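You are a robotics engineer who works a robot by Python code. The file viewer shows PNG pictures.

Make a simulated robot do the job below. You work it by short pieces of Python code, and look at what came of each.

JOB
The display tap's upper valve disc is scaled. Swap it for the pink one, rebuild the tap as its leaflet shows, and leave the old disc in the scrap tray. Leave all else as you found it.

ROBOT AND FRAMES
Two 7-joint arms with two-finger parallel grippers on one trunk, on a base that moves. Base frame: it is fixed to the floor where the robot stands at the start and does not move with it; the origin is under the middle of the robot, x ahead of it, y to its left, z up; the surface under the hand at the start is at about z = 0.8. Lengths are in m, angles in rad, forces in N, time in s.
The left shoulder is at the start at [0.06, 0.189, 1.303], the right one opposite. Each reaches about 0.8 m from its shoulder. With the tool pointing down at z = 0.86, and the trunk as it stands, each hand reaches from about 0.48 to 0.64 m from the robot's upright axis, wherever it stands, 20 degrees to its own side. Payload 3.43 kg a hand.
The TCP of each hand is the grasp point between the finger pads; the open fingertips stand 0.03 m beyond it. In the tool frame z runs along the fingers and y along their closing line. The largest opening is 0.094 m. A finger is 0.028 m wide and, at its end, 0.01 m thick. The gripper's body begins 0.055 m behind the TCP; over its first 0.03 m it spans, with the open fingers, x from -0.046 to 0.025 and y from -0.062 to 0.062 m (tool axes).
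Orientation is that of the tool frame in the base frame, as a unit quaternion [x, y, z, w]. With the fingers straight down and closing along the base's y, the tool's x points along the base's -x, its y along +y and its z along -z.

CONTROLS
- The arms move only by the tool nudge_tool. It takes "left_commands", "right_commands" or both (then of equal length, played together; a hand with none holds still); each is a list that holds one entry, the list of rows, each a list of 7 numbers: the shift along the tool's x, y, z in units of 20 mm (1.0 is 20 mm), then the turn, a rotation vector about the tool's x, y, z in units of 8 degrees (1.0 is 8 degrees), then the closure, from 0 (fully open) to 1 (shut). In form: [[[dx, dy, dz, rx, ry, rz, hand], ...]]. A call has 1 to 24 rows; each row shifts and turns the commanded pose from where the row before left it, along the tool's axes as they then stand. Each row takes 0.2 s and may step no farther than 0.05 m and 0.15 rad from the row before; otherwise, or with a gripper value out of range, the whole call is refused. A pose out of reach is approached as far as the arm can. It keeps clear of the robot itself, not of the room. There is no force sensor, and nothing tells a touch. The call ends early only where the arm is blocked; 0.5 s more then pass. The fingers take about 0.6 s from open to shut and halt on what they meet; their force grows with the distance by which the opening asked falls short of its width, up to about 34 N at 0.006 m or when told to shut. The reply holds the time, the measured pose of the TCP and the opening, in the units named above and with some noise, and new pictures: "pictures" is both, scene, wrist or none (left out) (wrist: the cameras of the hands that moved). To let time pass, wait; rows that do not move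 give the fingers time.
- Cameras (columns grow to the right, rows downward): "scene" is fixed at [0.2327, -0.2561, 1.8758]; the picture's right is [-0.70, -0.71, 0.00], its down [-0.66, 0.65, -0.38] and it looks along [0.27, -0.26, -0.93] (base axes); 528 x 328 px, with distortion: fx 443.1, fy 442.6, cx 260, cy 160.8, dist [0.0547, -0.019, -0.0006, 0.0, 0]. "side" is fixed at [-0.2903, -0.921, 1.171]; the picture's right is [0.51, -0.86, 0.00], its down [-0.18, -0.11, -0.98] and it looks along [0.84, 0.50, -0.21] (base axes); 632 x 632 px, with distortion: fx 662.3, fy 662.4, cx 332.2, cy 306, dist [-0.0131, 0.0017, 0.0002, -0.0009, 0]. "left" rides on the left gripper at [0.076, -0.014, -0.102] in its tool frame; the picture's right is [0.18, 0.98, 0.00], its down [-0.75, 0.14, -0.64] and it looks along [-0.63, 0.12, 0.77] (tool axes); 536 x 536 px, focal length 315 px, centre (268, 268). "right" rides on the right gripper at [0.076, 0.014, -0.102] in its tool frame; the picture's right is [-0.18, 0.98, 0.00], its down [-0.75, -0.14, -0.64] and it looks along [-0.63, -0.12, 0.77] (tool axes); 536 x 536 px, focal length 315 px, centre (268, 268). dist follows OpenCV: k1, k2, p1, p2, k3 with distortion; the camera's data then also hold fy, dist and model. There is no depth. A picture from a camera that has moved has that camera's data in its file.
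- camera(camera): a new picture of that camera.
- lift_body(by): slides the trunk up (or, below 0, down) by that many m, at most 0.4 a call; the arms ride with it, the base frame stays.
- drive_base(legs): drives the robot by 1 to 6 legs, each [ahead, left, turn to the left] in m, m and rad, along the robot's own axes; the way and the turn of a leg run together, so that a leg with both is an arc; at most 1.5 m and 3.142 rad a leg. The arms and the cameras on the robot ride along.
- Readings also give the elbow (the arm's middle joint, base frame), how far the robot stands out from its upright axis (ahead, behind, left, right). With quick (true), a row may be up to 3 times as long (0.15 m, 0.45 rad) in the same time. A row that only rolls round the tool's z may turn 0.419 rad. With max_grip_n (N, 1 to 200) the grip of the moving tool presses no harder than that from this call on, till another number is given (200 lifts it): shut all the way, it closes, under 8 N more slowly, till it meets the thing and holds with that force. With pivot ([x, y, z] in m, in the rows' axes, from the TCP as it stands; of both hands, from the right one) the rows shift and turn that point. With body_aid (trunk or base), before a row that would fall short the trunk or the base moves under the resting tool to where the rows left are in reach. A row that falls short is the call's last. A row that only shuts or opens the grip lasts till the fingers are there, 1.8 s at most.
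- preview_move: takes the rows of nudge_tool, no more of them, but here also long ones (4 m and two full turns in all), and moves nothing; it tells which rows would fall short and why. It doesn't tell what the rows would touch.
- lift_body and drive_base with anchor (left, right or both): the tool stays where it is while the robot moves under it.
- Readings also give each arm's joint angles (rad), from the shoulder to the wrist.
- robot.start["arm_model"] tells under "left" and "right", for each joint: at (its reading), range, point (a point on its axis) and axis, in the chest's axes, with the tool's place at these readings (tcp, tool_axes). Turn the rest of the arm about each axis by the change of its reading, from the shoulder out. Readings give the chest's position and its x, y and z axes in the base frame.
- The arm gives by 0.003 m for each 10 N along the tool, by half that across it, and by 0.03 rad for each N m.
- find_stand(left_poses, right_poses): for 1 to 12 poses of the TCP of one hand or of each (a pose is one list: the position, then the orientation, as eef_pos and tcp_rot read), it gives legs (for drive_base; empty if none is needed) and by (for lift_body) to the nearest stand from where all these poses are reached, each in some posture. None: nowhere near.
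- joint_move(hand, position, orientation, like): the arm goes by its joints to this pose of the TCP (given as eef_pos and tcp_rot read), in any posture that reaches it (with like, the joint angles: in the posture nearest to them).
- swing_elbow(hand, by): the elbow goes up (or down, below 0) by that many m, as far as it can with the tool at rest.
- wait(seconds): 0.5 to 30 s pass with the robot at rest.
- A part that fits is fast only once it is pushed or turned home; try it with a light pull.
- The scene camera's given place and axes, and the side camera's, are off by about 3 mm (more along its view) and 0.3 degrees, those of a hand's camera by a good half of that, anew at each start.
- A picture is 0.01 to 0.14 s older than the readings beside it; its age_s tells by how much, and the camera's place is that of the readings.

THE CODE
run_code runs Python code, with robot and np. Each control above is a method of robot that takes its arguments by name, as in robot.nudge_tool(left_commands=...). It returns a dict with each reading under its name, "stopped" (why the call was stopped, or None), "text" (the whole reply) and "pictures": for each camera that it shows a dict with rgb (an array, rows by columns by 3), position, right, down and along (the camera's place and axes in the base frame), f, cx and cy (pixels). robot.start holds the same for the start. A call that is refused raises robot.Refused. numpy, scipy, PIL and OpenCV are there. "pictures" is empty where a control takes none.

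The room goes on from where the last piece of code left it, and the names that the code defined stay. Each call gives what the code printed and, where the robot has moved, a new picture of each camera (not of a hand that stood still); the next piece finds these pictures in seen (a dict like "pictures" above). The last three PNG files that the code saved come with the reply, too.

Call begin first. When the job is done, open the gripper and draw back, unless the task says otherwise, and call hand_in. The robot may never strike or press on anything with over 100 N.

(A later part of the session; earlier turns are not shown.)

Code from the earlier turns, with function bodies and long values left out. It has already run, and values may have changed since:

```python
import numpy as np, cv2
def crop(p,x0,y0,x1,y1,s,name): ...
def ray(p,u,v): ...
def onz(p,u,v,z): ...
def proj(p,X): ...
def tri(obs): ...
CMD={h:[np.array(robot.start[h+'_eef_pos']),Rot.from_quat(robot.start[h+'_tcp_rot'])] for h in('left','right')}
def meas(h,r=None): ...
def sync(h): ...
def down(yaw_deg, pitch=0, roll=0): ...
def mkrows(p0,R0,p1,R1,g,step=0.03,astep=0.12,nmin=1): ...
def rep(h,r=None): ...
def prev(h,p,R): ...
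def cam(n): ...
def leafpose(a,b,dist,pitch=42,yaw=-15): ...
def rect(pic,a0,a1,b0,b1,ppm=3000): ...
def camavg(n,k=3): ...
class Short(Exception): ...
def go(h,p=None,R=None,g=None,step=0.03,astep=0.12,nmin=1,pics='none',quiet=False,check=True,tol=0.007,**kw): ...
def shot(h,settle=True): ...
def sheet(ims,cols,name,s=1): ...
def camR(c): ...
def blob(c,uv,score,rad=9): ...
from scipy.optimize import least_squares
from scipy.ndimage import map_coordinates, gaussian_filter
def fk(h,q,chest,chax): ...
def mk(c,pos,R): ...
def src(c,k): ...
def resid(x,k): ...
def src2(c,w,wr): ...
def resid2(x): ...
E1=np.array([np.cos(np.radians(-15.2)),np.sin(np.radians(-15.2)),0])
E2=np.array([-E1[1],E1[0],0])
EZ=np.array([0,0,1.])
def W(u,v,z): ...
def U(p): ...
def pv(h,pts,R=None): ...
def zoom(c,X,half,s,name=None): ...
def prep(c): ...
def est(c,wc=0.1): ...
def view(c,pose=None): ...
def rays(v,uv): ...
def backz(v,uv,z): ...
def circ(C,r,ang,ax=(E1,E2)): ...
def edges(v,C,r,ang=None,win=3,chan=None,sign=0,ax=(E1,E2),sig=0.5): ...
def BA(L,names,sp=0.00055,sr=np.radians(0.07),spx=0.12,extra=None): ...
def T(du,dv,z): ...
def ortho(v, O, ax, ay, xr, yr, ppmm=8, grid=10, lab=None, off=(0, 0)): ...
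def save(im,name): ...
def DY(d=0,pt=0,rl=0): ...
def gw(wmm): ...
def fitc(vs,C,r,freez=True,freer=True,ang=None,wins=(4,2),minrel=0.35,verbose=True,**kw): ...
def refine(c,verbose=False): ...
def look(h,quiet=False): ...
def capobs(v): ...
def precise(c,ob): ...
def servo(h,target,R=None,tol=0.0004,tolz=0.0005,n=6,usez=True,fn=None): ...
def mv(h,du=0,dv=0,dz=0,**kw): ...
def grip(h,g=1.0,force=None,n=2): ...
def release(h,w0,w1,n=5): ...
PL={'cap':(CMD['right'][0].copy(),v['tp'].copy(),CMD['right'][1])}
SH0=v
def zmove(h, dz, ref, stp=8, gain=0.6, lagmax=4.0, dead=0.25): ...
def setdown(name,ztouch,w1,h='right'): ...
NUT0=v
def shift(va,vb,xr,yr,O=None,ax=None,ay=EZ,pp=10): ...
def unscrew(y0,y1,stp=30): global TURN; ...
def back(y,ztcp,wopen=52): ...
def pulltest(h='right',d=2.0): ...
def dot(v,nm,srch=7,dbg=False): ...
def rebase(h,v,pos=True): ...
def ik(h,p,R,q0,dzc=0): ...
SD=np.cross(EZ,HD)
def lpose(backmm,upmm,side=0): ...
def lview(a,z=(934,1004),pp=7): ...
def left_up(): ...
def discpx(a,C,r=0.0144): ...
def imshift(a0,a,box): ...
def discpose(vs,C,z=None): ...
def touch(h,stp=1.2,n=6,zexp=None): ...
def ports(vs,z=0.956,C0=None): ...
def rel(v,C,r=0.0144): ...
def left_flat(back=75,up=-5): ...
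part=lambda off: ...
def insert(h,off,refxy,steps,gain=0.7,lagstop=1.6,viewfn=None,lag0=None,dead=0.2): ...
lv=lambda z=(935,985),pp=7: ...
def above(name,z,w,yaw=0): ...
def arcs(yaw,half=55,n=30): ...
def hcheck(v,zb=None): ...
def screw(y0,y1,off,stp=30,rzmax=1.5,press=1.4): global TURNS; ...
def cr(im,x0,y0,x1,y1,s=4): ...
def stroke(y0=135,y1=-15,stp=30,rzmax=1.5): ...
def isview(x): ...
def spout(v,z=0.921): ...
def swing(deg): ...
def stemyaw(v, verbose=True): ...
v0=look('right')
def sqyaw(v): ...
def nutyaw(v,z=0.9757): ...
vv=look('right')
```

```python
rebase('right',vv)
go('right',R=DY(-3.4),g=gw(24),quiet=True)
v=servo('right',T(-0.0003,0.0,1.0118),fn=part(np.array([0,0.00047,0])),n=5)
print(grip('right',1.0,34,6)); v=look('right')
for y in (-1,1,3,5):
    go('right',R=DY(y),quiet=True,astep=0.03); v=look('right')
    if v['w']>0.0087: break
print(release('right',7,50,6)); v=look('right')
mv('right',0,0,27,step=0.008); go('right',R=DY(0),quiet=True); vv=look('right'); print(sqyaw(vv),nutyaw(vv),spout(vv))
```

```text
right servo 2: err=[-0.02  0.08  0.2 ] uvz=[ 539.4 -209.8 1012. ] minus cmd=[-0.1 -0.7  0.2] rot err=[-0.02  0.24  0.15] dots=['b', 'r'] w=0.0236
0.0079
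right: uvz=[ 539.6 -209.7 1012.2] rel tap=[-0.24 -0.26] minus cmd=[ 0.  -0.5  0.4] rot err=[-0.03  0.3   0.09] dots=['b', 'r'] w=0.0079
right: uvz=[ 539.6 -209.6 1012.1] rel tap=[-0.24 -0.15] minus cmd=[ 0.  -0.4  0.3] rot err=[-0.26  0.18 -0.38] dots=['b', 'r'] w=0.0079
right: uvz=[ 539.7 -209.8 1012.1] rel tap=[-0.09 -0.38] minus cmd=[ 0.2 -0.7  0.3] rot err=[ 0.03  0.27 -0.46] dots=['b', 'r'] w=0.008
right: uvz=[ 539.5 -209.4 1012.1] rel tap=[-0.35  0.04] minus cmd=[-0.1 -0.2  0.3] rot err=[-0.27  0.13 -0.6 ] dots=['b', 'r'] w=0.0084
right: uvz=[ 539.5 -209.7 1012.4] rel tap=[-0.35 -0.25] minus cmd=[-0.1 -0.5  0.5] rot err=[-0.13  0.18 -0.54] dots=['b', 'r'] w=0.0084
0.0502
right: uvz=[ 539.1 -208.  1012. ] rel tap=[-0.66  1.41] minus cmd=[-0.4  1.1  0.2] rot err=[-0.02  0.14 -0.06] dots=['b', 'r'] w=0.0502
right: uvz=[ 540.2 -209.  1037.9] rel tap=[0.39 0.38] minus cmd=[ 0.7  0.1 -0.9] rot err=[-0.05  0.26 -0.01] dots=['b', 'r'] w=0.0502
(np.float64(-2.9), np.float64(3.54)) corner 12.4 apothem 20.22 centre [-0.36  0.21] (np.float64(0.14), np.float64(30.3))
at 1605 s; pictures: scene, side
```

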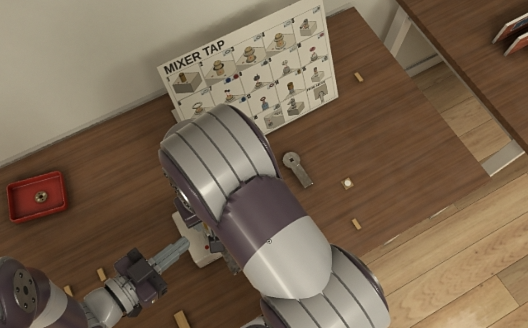

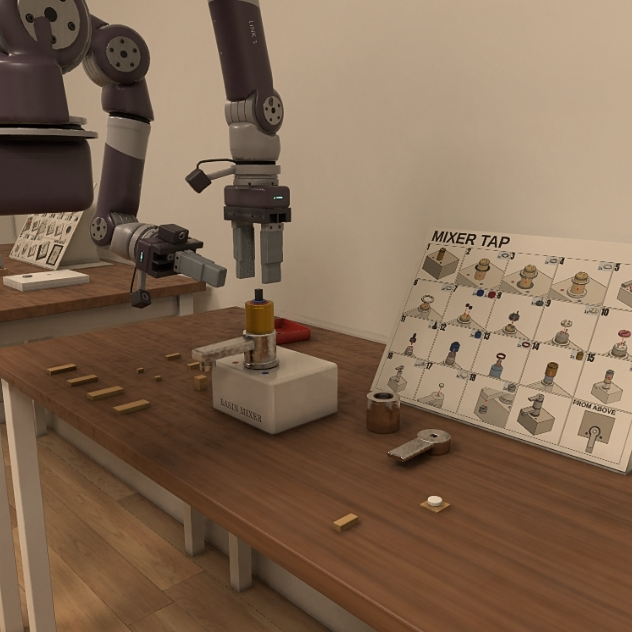

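```python
rebase('right',vv)
go('right',R=DY(-2.7),g=gw(54),quiet=True)
v=servo('right',T(-0.0001,0.0,1.005),fn=part(np.array([0,0.00047,0])),n=3)
v=servo('right',T(-0.0001,0.0,0.983),fn=part(np.array([0,0.00047,0])),n=4,tolz=0.0008)
print(grip('right',1.0,34,6)); v=look('right'); print(sqyaw(v))
for y in (0,2,4):
    go('right',R=DY(y),quiet=True,astep=0.03); v=look('right'); print(sqyaw(v))
print(release('right',40,54,4)); v=look('right')
mv('right',0,0,56,step=0.012); go('right',R=DY(0),quiet=True); vv=look('right'); print(sqyaw(vv),nutyaw(vv),spout(vv))
save(ortho(vv,T(0,0,0.995),-E2,E1,(-25,25),(-35,12),14,grid=5),'r.png')
```

```text
right servo 2: err=[ 0.08  0.13 -0.01] uvz=[ 539.8 -209.7 1005. ] minus cmd=[-0.5 -0.6  1.8] rot err=[-0.04 -0.14  0.17] dots=['b', 'r'] w=0.0543
right servo 3: err=[0.11 0.59 0.41] uvz=[ 539.8 -209.3  983.4] minus cmd=[ 0.1 -0.2  1.6] rot err=[-0.06 -0.15  0.15] dots=['b', 'r'] w=0.0543
0.0411
right: uvz=[ 539.8 -209.7  983.4] rel tap=[ 0.04 -0.31] minus cmd=[ 0.1 -0.6  1.6] rot err=[-0.02  0.03  0.26] dots=['b', 'r'] w=0.0411
(np.float64(-3.9), np.float64(3.48))
right: uvz=[ 539.9 -209.7  983.5] rel tap=[ 0.08 -0.3 ] minus cmd=[ 0.1 -0.6  1.7] rot err=[-0.02  0.11 -0.2 ] dots=['b', 'r'] w=0.0411
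(np.float64(-3.2), np.float64(3.48))
right: uvz=[ 539.8 -209.8  983.5] rel tap=[ 0.03 -0.36] minus cmd=[ 0.1 -0.7  1.7] rot err=[-0.01 -0.09 -0.07] dots=['b', 'r'] w=0.0411
(np.float64(-2.0), np.float64(3.47))
right: uvz=[ 539.8 -209.8  983.3] rel tap=[-0.02 -0.4 ] minus cmd=[ 0.  -0.7  1.5] rot err=[-0.03 -0.13 -0.2 ] dots=['b', 'r'] w=0.0411
(np.float64(-5.5), np.float64(3.39))
0.054
right: uvz=[ 539.4 -208.4  981.7] rel tap=[-0.43  1.02] minus cmd=[-0.4  0.7 -0.1] rot err=[-0.04  0.09  0.26] dots=['b', 'r'] w=0.054
right: uvz=[ 538.9 -208.1 1038.2] rel tap=[-0.91  1.33] minus cmd=[-0.8  1.   0.4] rot err=[-0.01  0.11  0.27] dots=['b', 'r'] w=0.054
(np.float64(-0.5), np.float64(3.52)) corner 18.3 apothem 20.22 centre [-0.37  0.13] (np.float64(0.83), np.float64(30.1))
at 1624 s; pictures: scene, right, side, r.png
```

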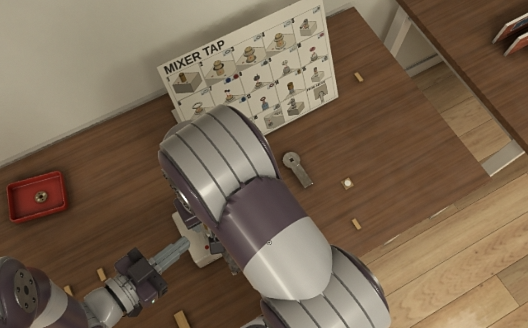

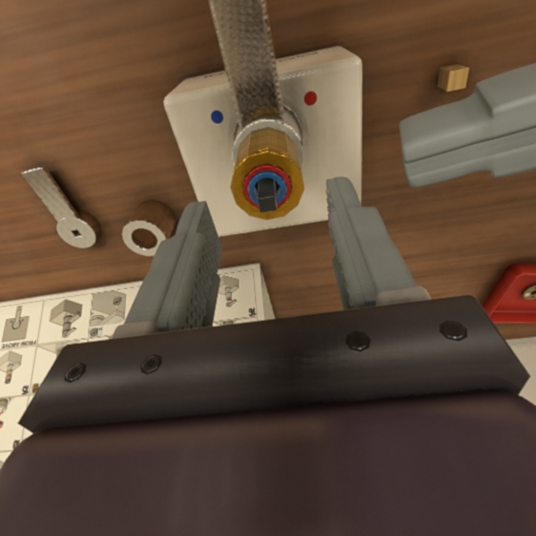

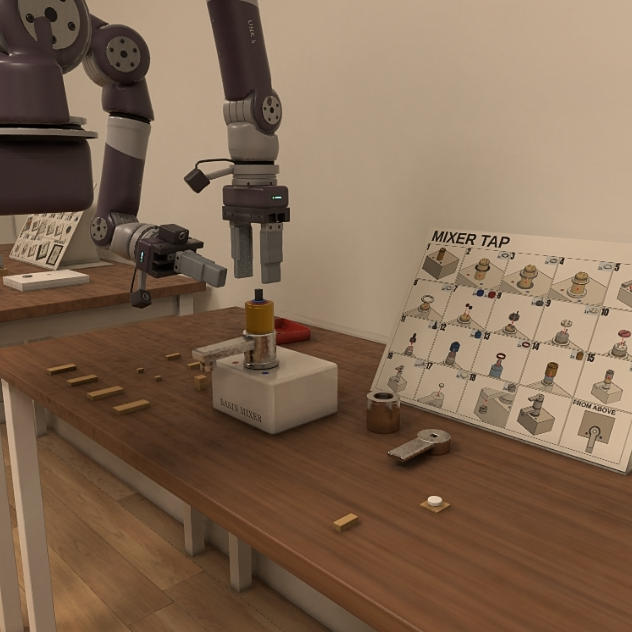

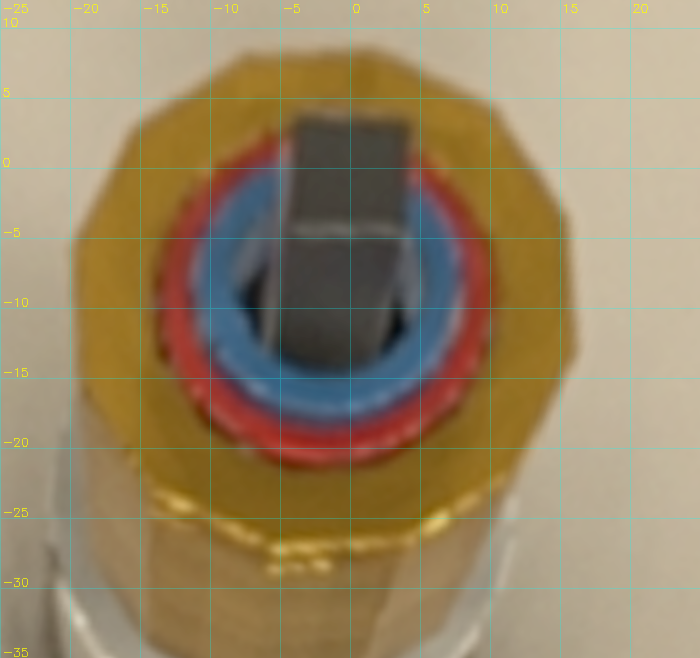

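```python
NUT2=vv
rebase('right',vv); mv('right',0,0,10); go('right',R=DY(0),quiet=True)
v=above('shroud',0.905,64)
p=PL['shroud'][1]; print(U(PL['shroud'][0]),U(p))
C,r=fitc([v],[p[0],p[1],0.849],0.014,freez=False,wins=(3,2))
C2,r2=fitc([v],[p[0],p[1],0.849],0.0237,freez=False,wins=(3,2))
save(ortho(v,np.array([p[0],p[1],0.849]),-E2,E1,(-30,30),(-42,30),10,grid=5),'r.png')
```

```text
right: uvz=[ 635.1 -369.9  906.8] rel tap=[  95.27 -160.48] minus cmd=[ 0.4 -1.2  1.8] rot err=[ 0.03 -0.27 -0.14] dots=[] w=0.0641
[ 0.635  -0.37    0.8548] [ 0.6347 -0.3687  0.8547]
circle [ 634.99 -367.92  849.  ] rel tap [  95.19 -158.52] r 14.17 mad 0.08 n 40
circle [ 635.06 -367.87  849.  ] rel tap [  95.26 -158.47] r 23.79 mad 0.12 n 40
at 1629 s; pictures: scene, right, side, r.png
```

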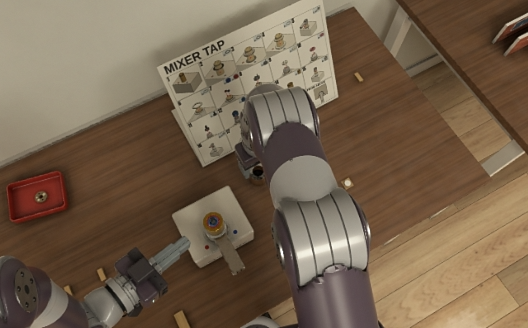

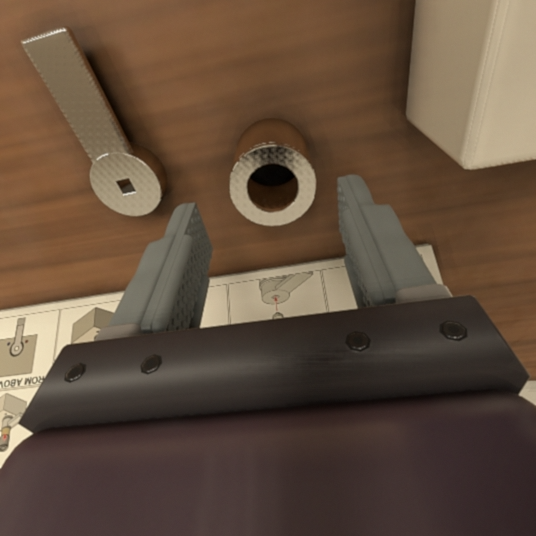

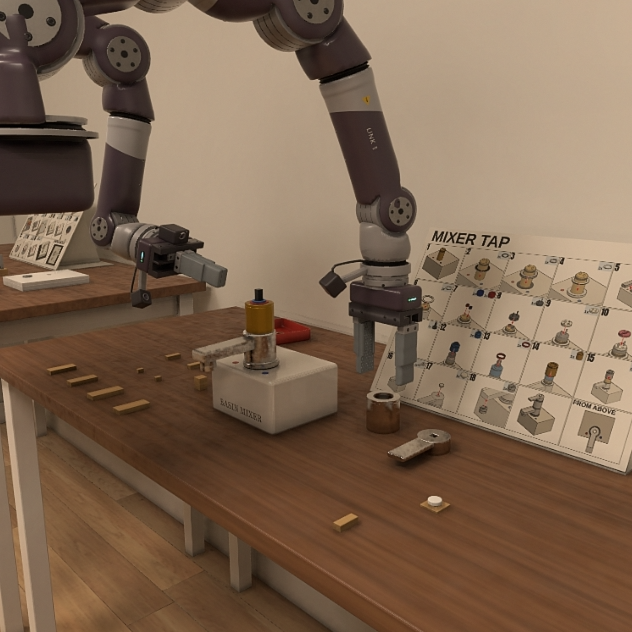

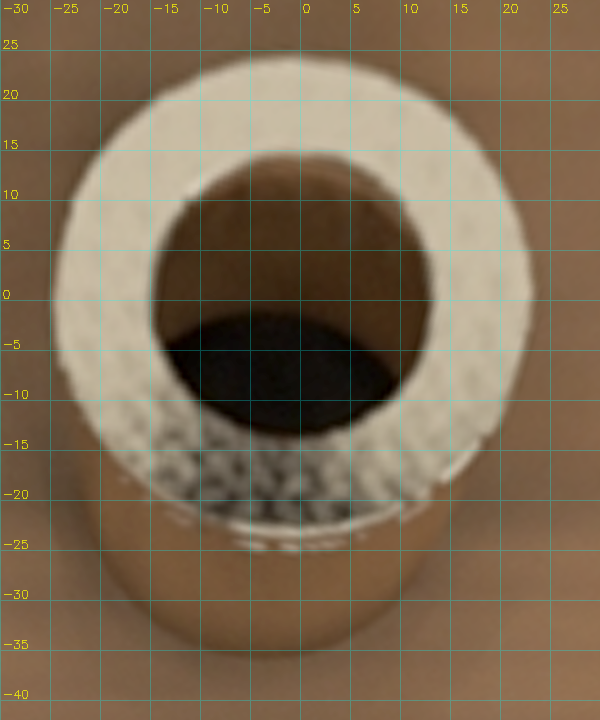

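```python
SC=(C+C2)/2
v1=servo('right',np.array([SC[0],SC[1],0.885])-E2*0.00047,n=3)
v1=servo('right',np.array([SC[0],SC[1],0.8555])-E2*0.00047,n=5)
C,r=fitc([v1],SC,0.0142,freez=False,wins=(3,2)); print(v1['tR'].inv().apply(C-v1['tp'])*1000)
print(grip('right',1.0,30,6)); v2=look('right')
C,r=fitc([v2],SC,0.0142,freez=False,wins=(3,2))
offn=v2['tR'].inv().apply(C-v2['tp']); print('off',offn*1000)
mv('right',0,0,12,step=0.004); v3=look('right')
Cn=v3['tp']+v3['tR'].apply(offn)
C,r=fitc([v3],Cn,0.0142,freez=False,wins=(3,2)); print('off',v3['tR'].inv().apply(C-v3['tp'])*1000)
C,r=fitc([v3],Cn,0.0238,freez=False,wins=(3,2),ang=np.radians(np.r_[np.arange(-55,56,5),np.arange(125,236,5)])); print('off',v3['tR'].inv().apply(C-v3['tp'])*1000)
save(ortho(v3,Cn,-E2,E1,(-30,30),(-48,30),10,grid=5),'r.png')
```

```text
right servo 2: err=[-0.17 -0.21 -0.36] uvz=[ 634.9 -368.6  884.6] minus cmd=[ 0.4 -0.9  0.5] rot err=[-0.04 -0.38 -0.18] dots=[] w=0.0641
right servo 4: err=[-0.41 -0.73  0.85] uvz=[ 634.6 -369.1  856.3] minus cmd=[ 1.1 -1.6  0.8] rot err=[-0.01 -0.41 -0.17] dots=[] w=0.0641
circle [ 634.87 -368.17  849.  ] rel tap [  95.07 -158.77] r 14.45 mad 0.17 n 39
[-0.2002  0.9255  7.3496]
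0.0473
right: uvz=[ 634.7 -368.4  855.5] rel tap=[  94.87 -158.97] minus cmd=[ 1.2 -0.9 -0. ] rot err=[ 0.07 -0.2  -0.16] dots=[] w=0.0473
circle [ 634.   -367.94  849.  ] rel tap [  94.2  -158.54] r 14.28 mad 0.13 n 36
off [0.6985 0.4158 6.4815]
right: uvz=[ 634.  -368.4  867.5] rel tap=[  94.19 -159.04] minus cmd=[ 0.5 -1.   0. ] rot err=[ 0.08 -0.22 -0.16] dots=[] w=0.0473
circle [ 633.27 -368.    861.06] rel tap [  93.47 -158.6 ] r 14.29 mad 0.17 n 35
off [0.7479 0.4275 6.4813]
circle [ 633.5  -367.87  861.06] rel tap [  93.7  -158.47] r 23.41 mad 0.05 n 39
off [0.5204 0.5578 6.4823]
at 1640 s; pictures: scene, right, side, r.png
```

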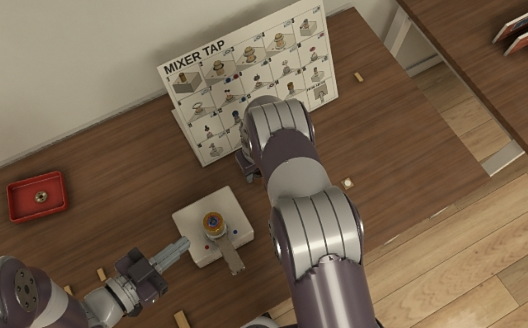

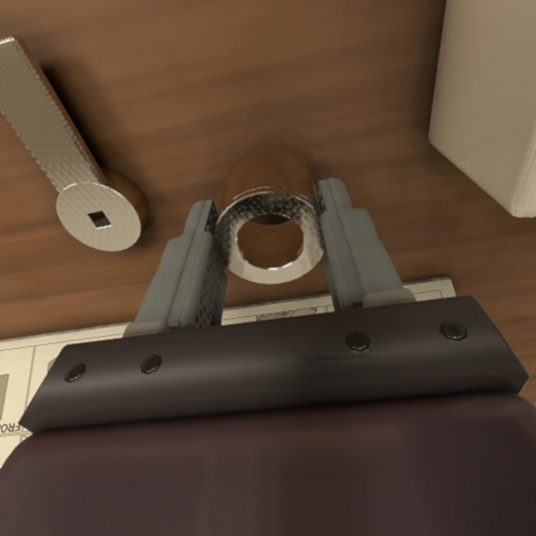

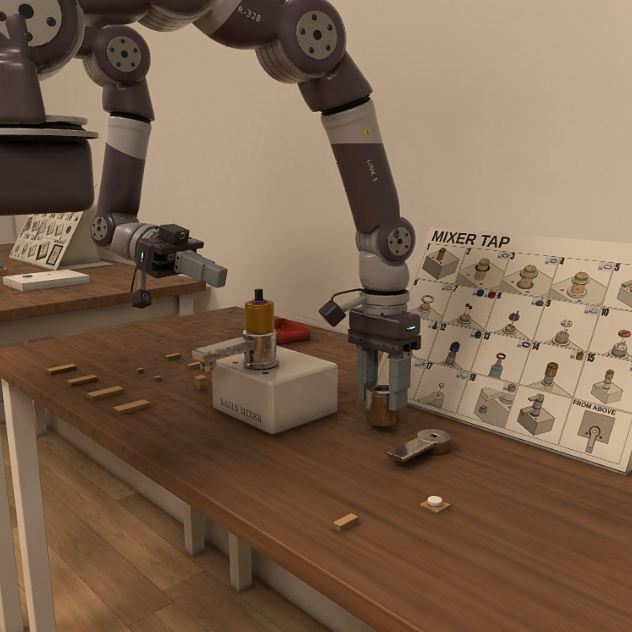

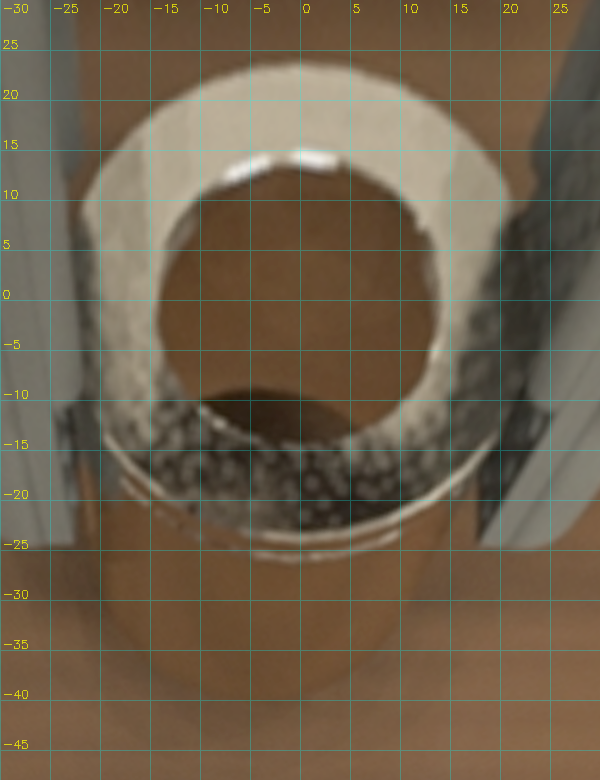

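```python
OFFC=np.array([0.0,0.00047,0.0557])
go('right',[CMD['right'][0][0],CMD['right'][0][1],0.93],quiet=True,step=0.025)
go('right',W(0.60,-0.3687,1.068),quiet=True,step=0.025)
go('right',T(0,-0.04,1.068),DY(105),quiet=True,step=0.025)
go('right',T(0,0,1.068),quiet=True,step=0.02)
REFC=T(-0.0001,0.0001,0)
v=servo('right',T(0,0.0001,1.002),fn=part(OFFC),n=4)
v,_=insert('right',OFFC,REFC,[7,7,5],lag0=0.7,lagstop=2.2,dead=0.3)
vB=v; aB=look('left')
go('right',R=DY(15),quiet=True); vA=servo('right',T(0,0.0001,0.983),fn=part(OFFC),n=3); aA=look('left')
def lviewW(a,z,pp): return ortho(a,T(0,0,0),-SD,EZ,(-29,29),z,pp,grid=5)
sheet([lviewW(aA,(955,1005),12),lviewW(aB,(955,1005),12)],2,'l.png')
for x in (vA,vB): print(np.round(U(part(OFFC)(x)-T(0,0,0))*1000,2), round((part(OFFC)(x)-T(0,0,0))@SD*1000,2))
```

```text
right servo 3: err=[-0.66 -0.17 -0.03] uvz=[ 539.4 -209.5 1057.7] minus cmd=[ 0.5 -0.4  0.1] rot err=[ 0.19 -0.16 -0.42] dots=['b'] w=0.0473
  part z=995.9 tcp z=1051.6 off=[-1.79 -0.76] minus cmd=[-1.1 -1.   1. ] rot=[ 0.2  -0.19 -0.41] ['b'] w=0.0473
  part z=988.9 tcp z=1044.6 off=[0.14 0.05] minus cmd=[-0.4 -0.7  1. ] rot=[ 0.19 -0.16 -0.41] ['b'] w=0.0473
  part z=983.7 tcp z=1039.4 off=[0.51 0.53] minus cmd=[-0.1 -0.2  0.8] rot=[ 0.19 -0.16 -0.44] ['b'] w=0.0473
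left: uvz=[ 514.2 -118.5 1013.5] rel tap=[-25.63  90.9 ] minus cmd=[-1.5 -0.6  3.4] rot err=[-0.01 -0.23 -0.01] dots=[] w=0.0003
right servo 2: err=[-0.33  0.97  0.17] uvz=[ 539.4 -209.  1038.9] minus cmd=[-0.1 -0.7  0.8] rot err=[ 0.21 -0.17 -0.29] dots=['b', 'r'] w=0.0473
left: uvz=[ 514.2 -118.5 1013.5] rel tap=[-25.57  90.92] minus cmd=[-1.4 -0.6  3.4] rot err=[-0.01 -0.23 -0.01] dots=[] w=0.0003
[ -0.33   1.07 983.17] -0.05
[  0.41   0.63 983.69] 0.56
at 1662 s; pictures: scene, right, side, l.png
```

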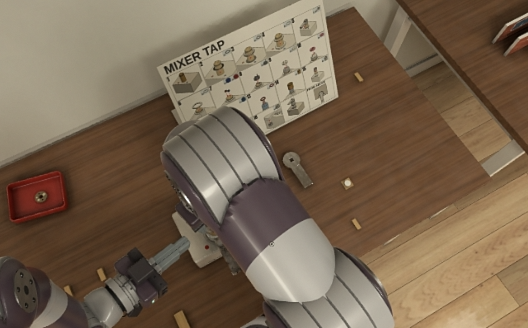

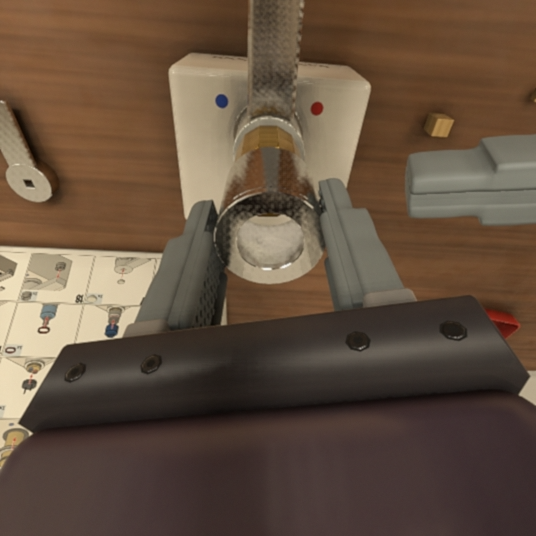

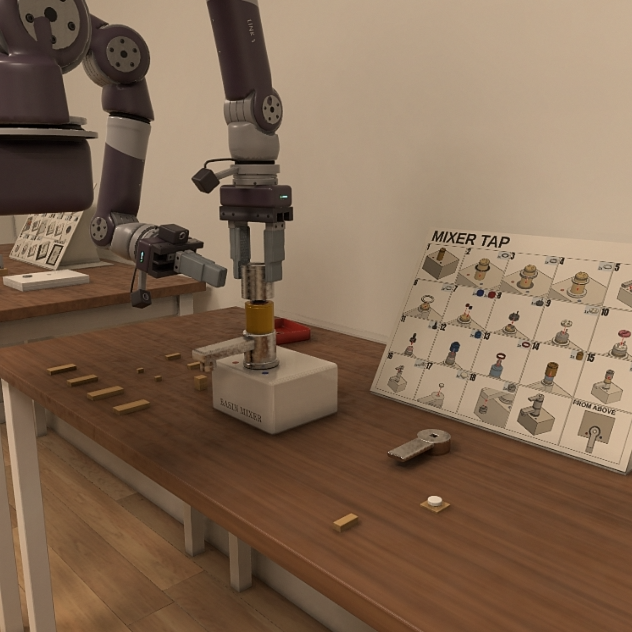

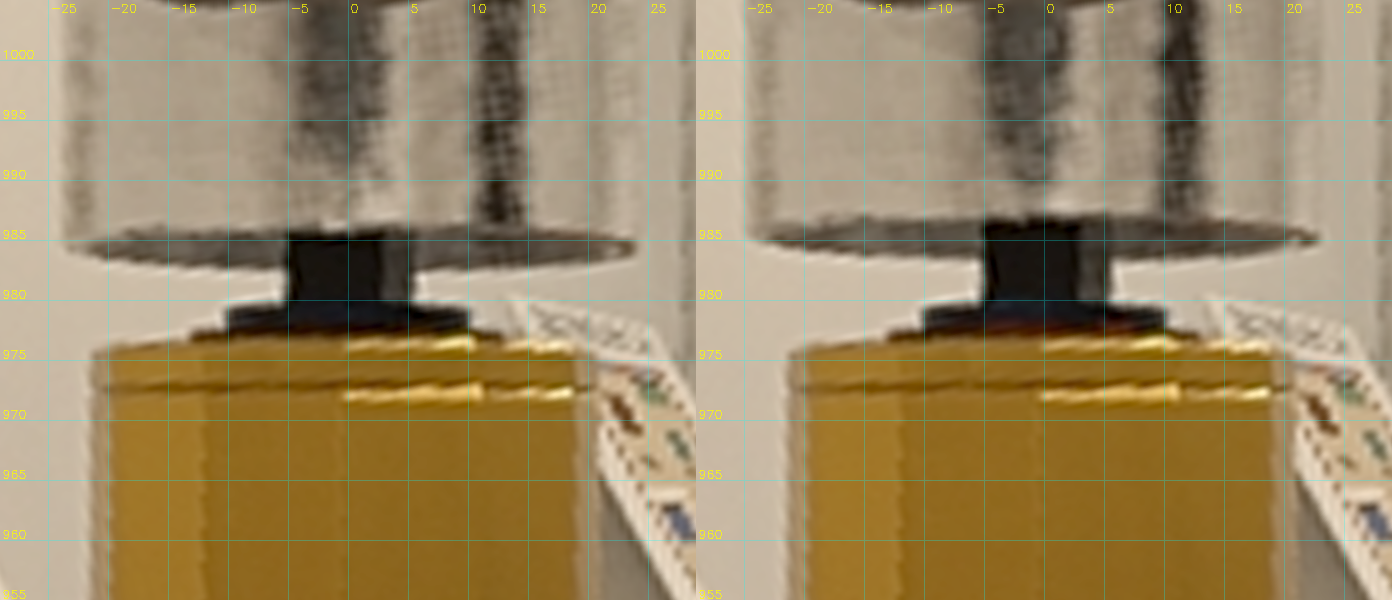

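```python
OFFC=np.array([0.0003,0.00047,0.0553])
lw=lambda z=(925,990),pp=6:(lambda:lviewW(look('left',True),z,pp))
go('right',R=DY(0),quiet=True)
v=servo('right',T(-0.0001,0.0001,0.9785),fn=part(OFFC),n=6,tol=0.00035,tolz=0.0008)
ims0=[lw()()]
v,ims=insert('right',OFFC,REFC,[1.5,1.5,1.5,2,3],lag0=0.7,lagstop=1.5,dead=0.3,gain=0.6,viewfn=lw())
sheet(ims0+ims,3,'l.png')
```

```text
right servo 3: err=[ 0.15 -0.06 -0.1 ] uvz=[ 539.8 -209.8 1033.7] minus cmd=[ 0.4 -2.2  1.2] rot err=[-0.07 -0.4   0.02] dots=['b', 'r'] w=0.0473
  part z=977.5 tcp z=1032.8 off=[-0.61  0.77] minus cmd=[-0.4 -1.3  1.9] rot=[-0.11 -0.4  -0.04] ['b', 'r'] w=0.0473
  part z=975.6 tcp z=1030.9 off=[0.37 0.54] minus cmd=[ 0.2 -1.1  1.4] rot=[-0.07 -0.46  0.  ] ['b', 'r'] w=0.0473
  part z=973.5 tcp z=1028.8 off=[0.54 0.15] minus cmd=[ 0.6 -1.2  0.8] rot=[-0.08 -0.41 -0.02] ['b', 'r'] w=0.0473
  part z=971.7 tcp z=1027.0 off=[-0.04 -0.33] minus cmd=[ 0.3 -1.7  1.1] rot=[-0.07 -0.43 -0.02] ['b', 'r'] w=0.0473
  part z=969.2 tcp z=1024.5 off=[0.16 0.53] minus cmd=[ 0.5 -1.   1.5] rot=[-0.08 -0.42 -0.03] ['b', 'r'] w=0.0473
at 1675 s; pictures: scene, right, side, l.png
```

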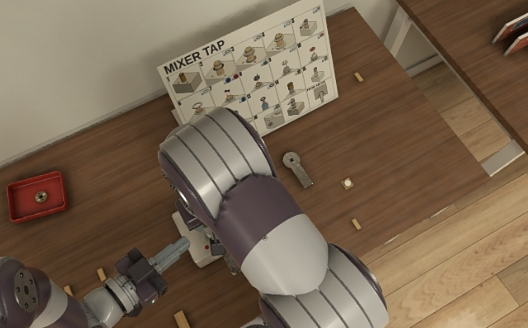

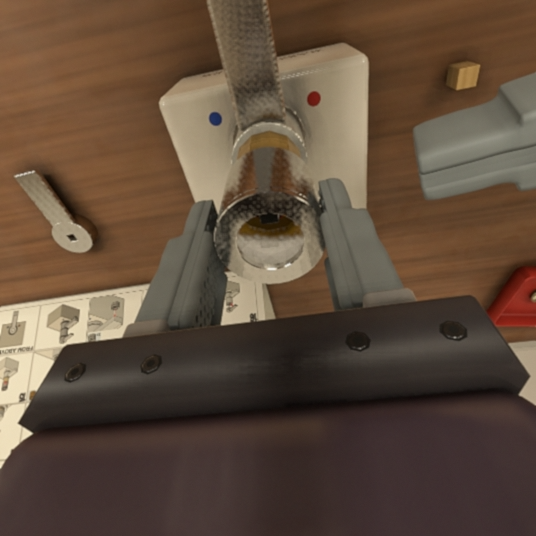

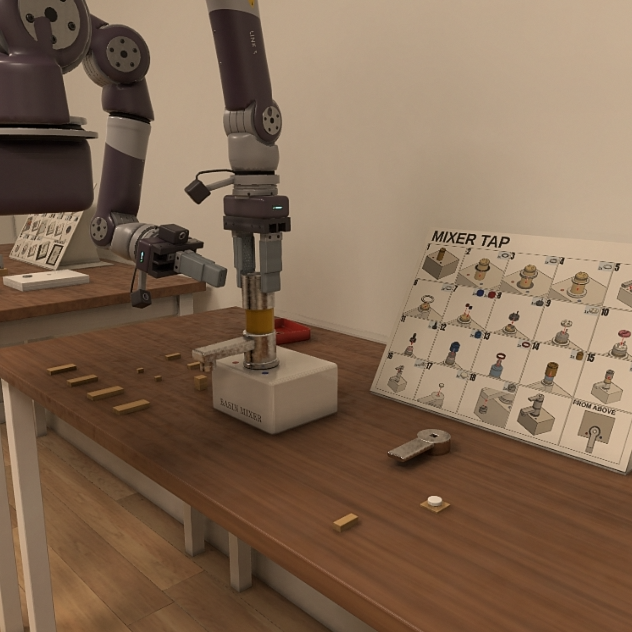

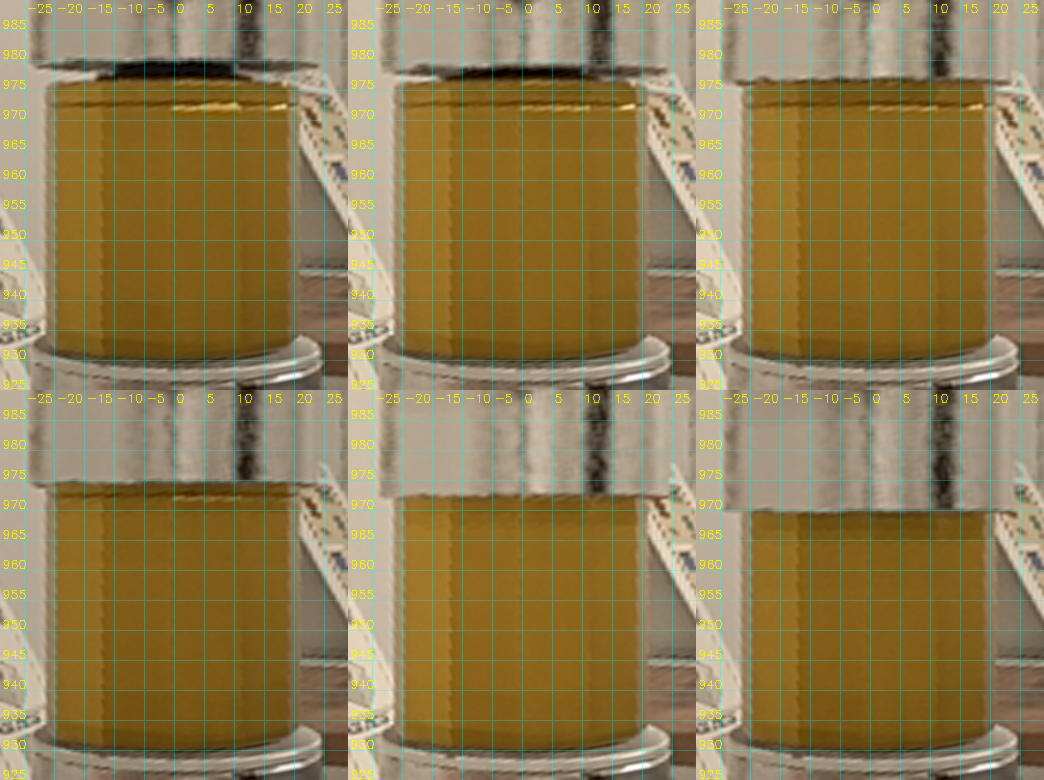

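```python
CMD['right'][1]=v['tR']; go('right',CMD['right'][0]+W(-0.0003,0,0),DY(0),quiet=True)
v,ims=insert('right',OFFC,REFC,[4,5,5,5,5,5,3,2,1.5,1.5,1.5],lag0=1.2,lagstop=1.7,dead=0.3,gain=0.6,viewfn=lw((920,990)))
sheet(ims[-6:],3,'l.png')
```

```text
part z=965.3 tcp z=1020.6 off=[0.13 0.64] minus cmd=[ 1.1 -0.6  1.7] rot=[-0.01 -0.13 -0.04] ['b', 'r'] w=0.0473
  part z=959.3 tcp z=1014.6 off=[-0.11  0.04] minus cmd=[ 1.1 -1.   0.7] rot=[0.16 0.09 0.01] ['b', 'r'] w=0.0473
  part z=954.9 tcp z=1010.1 off=[0.2  0.15] minus cmd=[ 1.4 -0.9  1.2] rot=[ 0.18  0.09 -0.01] ['b', 'r'] w=0.0473
  part z=949.8 tcp z=1005.1 off=[ 0.05 -0.42] minus cmd=[ 1.1 -1.5  1.1] rot=[ 0.19 -0.02 -0.03] ['b', 'r'] w=0.0473
  part z=945.2 tcp z=1000.5 off=[-0.12  0.14] minus cmd=[ 1.  -1.2  1.5] rot=[ 0.15  0.09 -0.04] ['b', 'r'] w=0.0473
  part z=939.9 tcp z=995.2 off=[-0.17  0.21] minus cmd=[ 0.7 -1.1  1.3] rot=[ 0.12 -0.19 -0.05] ['b', 'r'] w=0.0473
  part z=937.1 tcp z=992.4 off=[-0.2   0.04] minus cmd=[ 0.7 -1.3  1.4] rot=[ 0.19 -0.17 -0.06] ['b', 'r'] w=0.0473
  part z=936.1 tcp z=991.4 off=[-0.2   0.06] minus cmd=[ 0.7 -1.3  2.4] rot=[ 0.18 -0.18 -0.03] ['b', 'r'] w=0.0473
  part z=933.9 tcp z=989.2 off=[-0.16  0.26] minus cmd=[ 1.  -1.   1.7] rot=[ 0.09  0.07 -0.05] ['b', 'r'] w=0.0473
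  part z=932.8 tcp z=988.1 off=[0.48 0.05] minus cmd=[ 1.4 -1.1  2.1] rot=[ 0.04 -0.21 -0.  ] ['b', 'r'] w=0.0473
  part z=932.8 tcp z=988.1 off=[0.47 0.05] minus cmd=[ 1.6 -1.1  3.7] rot=[ 0.04 -0.23  0.01] ['b', 'r'] w=0.0473
  contact
at 1701 s; pictures: scene, right, side, l.png
```

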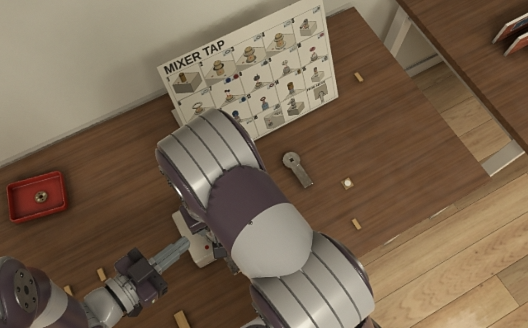

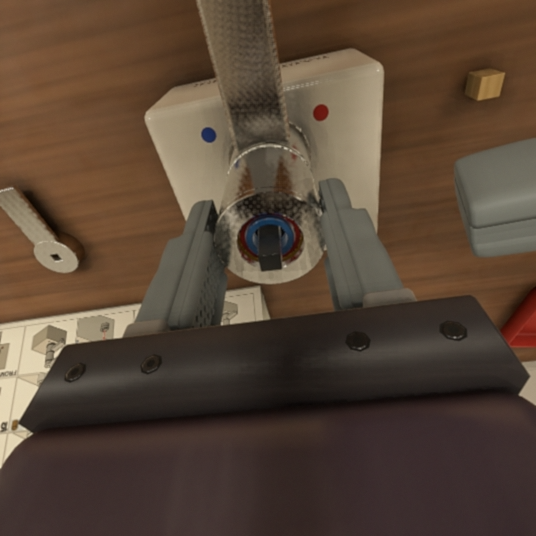

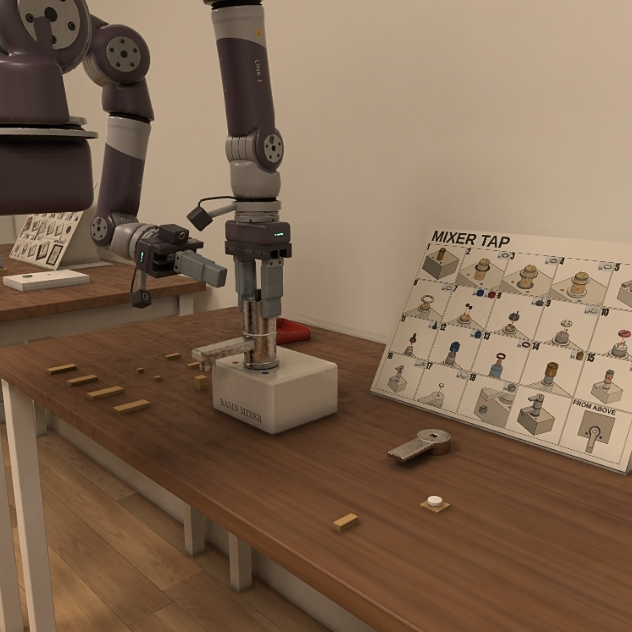

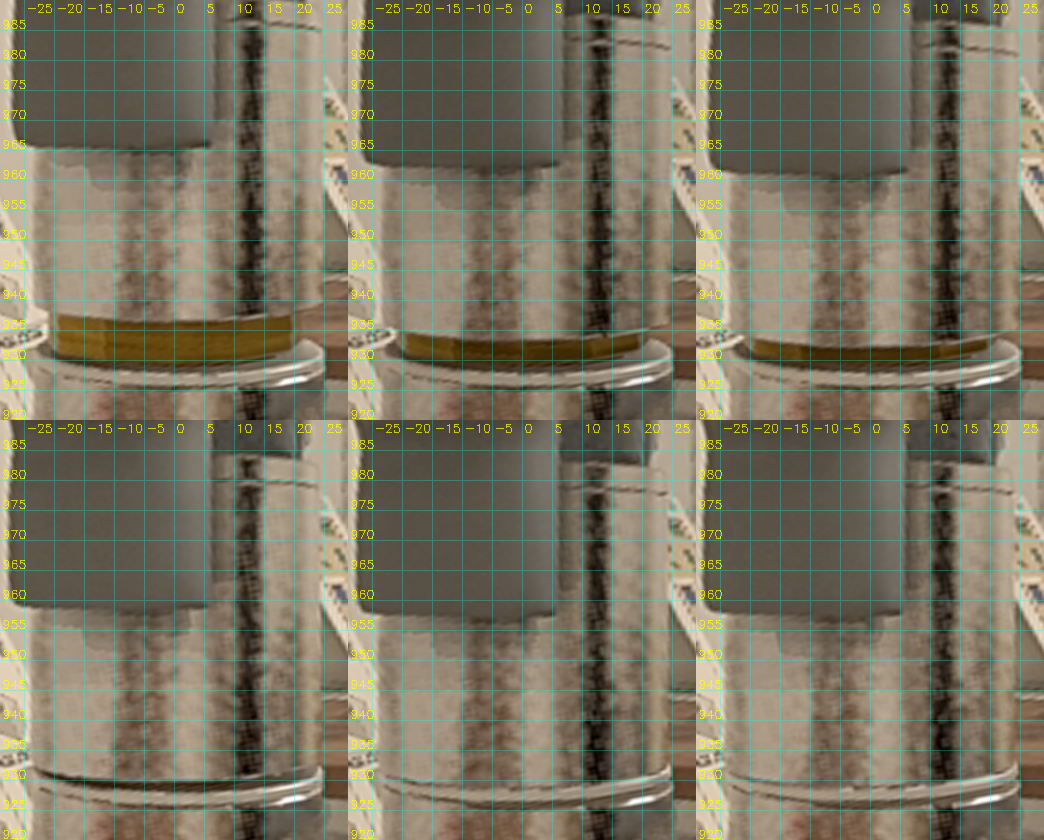

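```python
mv('right',-0.3,0,-1.5,step=0.002,tol=0.012); v=look('right')
mv('right',0,0,-1.5,step=0.002,tol=0.012); v=look('right')
ims=[lw((920,990),8)()]
mv('right',0,0,5.4,step=0.003,tol=0.012); v=look('right')
r=pulltest('right',1.3); ims.append(lw((920,990),8)())
sheet(ims,2,'l.png')
```

```text
right: uvz=[ 540.3 -209.7  988. ] rel tap=[ 0.52 -0.34] minus cmd=[ 2.  -1.1  5.1] rot err=[ 0.04 -0.2   0.01] dots=['b', 'r'] w=0.0473
right: uvz=[ 540.3 -209.7  987.9] rel tap=[ 0.49 -0.34] minus cmd=[ 2.  -1.1  6.5] rot err=[ 0.03 -0.24  0.02] dots=['b', 'r'] w=0.0473
right: uvz=[ 540.2 -209.7  988.2] rel tap=[ 0.44 -0.34] minus cmd=[ 1.9 -1.1  1.4] rot err=[ 0.05 -0.23  0.03] dots=['b', 'r'] w=0.0473
  pull 1.3: rise 0.09 lag 0.1
at 1708 s; pictures: scene, side, l.png
```

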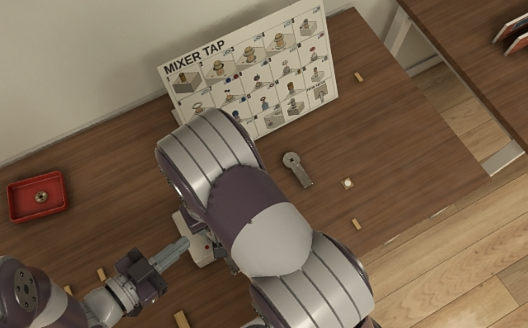

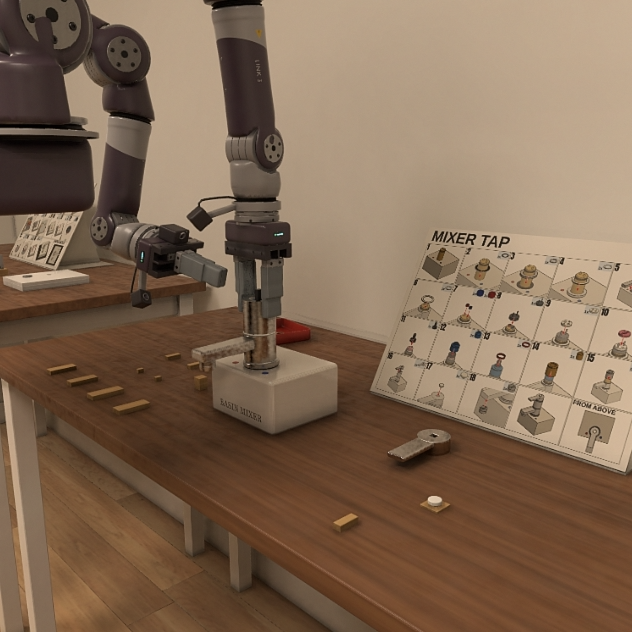

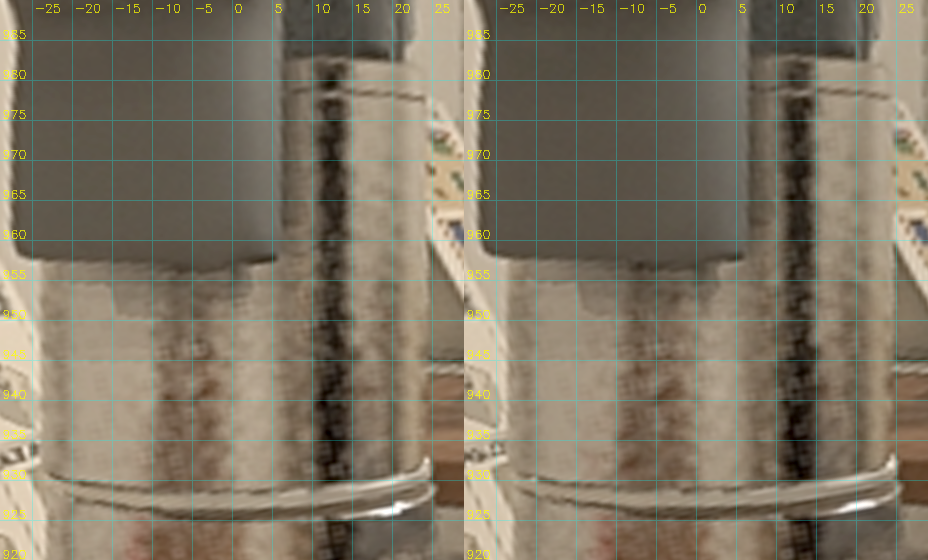

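```python
r=pulltest('right',0.8)
mv('right',0,0,-3.5,step=0.002,tol=0.012); mv('right',0,0,-2.5,step=0.002,tol=0.012); v=look('right')
mv('right',0,0,3.8,step=0.003,tol=0.012); v=look('right')
print(release('right',46,63,5)); v=look('right')
rebase('right',v)
mv('right',0,0,57,step=0.012); go('right',R=DY(0),quiet=True); vv=look('right'); print(sqyaw(vv),spout(vv)); SH2=vv
sheet([ortho(x,T(0,0,0.981),-E2,E1,(-30,30),(-48,28),9,grid=5) for x in (SH0,vv)],2,'r.png')
for x in (SH0,vv):
    fitc([x],T(0,0,0.981),0.0238,freez=False,wins=(2,1.5),ang=np.radians(np.arange(-100,101,4)))
save(lw((920,1000),8)(),'l.png')
```

```text
pull 0.8: rise -0.03 lag -0.7
right: uvz=[ 540.2 -209.8  988.1] rel tap=[ 0.45 -0.36] minus cmd=[ 1.9 -1.1  5.1] rot err=[ 0.04 -0.23  0.01] dots=['b', 'r'] w=0.0473
right: uvz=[ 540.2 -209.7  988.2] rel tap=[ 0.43 -0.34] minus cmd=[ 1.9 -1.1  1.4] rot err=[ 0.05 -0.24  0.04] dots=['b', 'r'] w=0.0473
0.0629
right: uvz=[ 539.  -208.9  989. ] rel tap=[-0.83  0.48] minus cmd=[ 0.6 -0.3  2.2] rot err=[ 0.1   0.19 -0.18] dots=['b', 'r'] w=0.0629
right: uvz=[ 539.1 -209.  1046.1] rel tap=[-0.7  0.4] minus cmd=[ 0.1 -0.1  0.1] rot err=[ 0.1   0.22 -0.18] dots=['b', 'r'] w=0.0629
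(np.float64(-8.2), np.float64(4.83)) (np.float64(-0.04), np.float64(30.3))
circle [ 539.85 -209.21  981.  ] rel tap [0.05 0.19] r 23.83 mad 0.07 n 43
circle [ 539.79 -209.32  981.  ] rel tap [-0.01  0.08] r 23.86 mad 0.09 n 42
at 1718 s; pictures: scene, right, side, r.png, l.png
```

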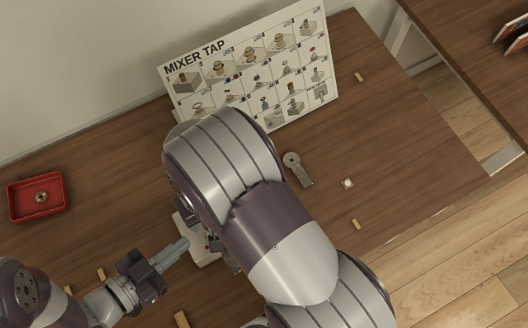

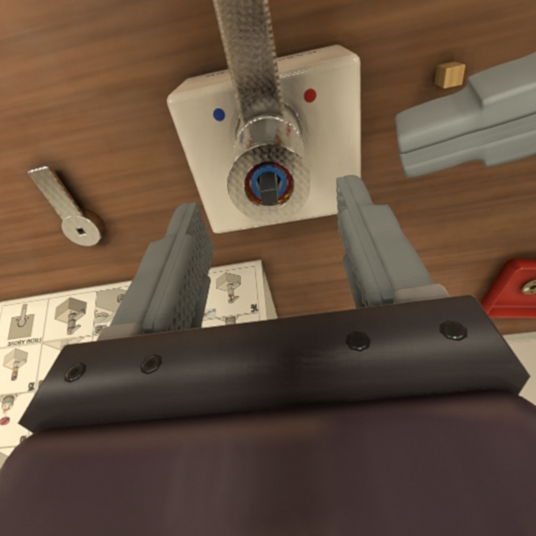

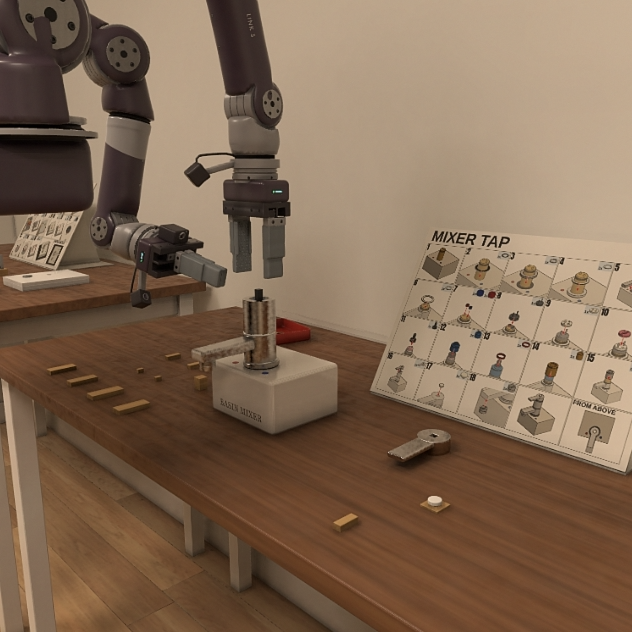

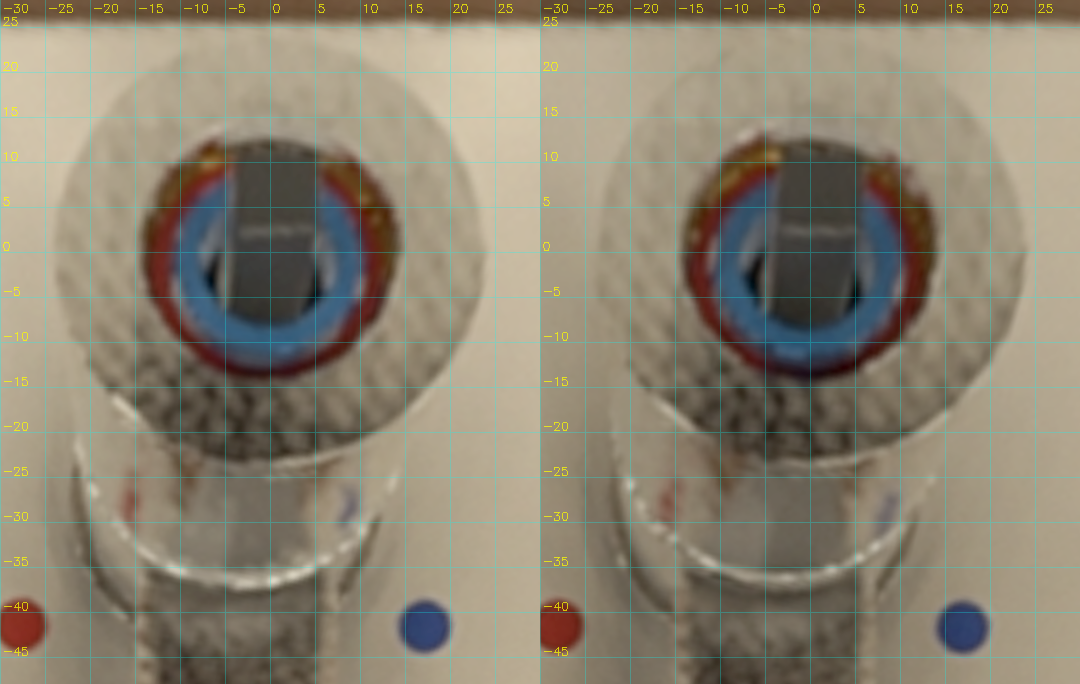

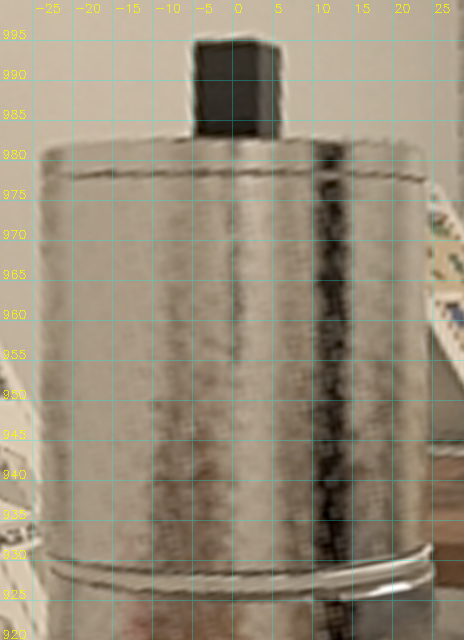

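```python
rebase('right',vv); go('right',R=DY(0),quiet=True)
v=above('lever',0.885,60)
p=PL['lever'][1]; print(U(PL['lever'][0]),U(p))
C,r=fitc([v],[p[0],p[1],0.820],0.0218,freez=False,wins=(3,2),ang=np.radians(np.arange(-125,126,5)))
save(ortho(v,np.array([C[0],C[1],0.820]),-E2,E1,(-30,30),(-100,30),8,grid=5),'r.png')
```

```text
right: uvz=[ 629.9 -463.1  883.6] rel tap=[  90.08 -253.73] minus cmd=[ 1.   1.6 -1.4] rot err=[-0.02 -0.17  0.33] dots=[] w=0.0596
[ 0.63   -0.465   0.8325] [ 0.6289 -0.4647  0.8323]
circle [ 629.66 -463.18  820.  ] rel tap [  89.86 -253.78] r 22.01 mad 0.03 n 51
at 1724 s; pictures: scene, right, side, r.png
```

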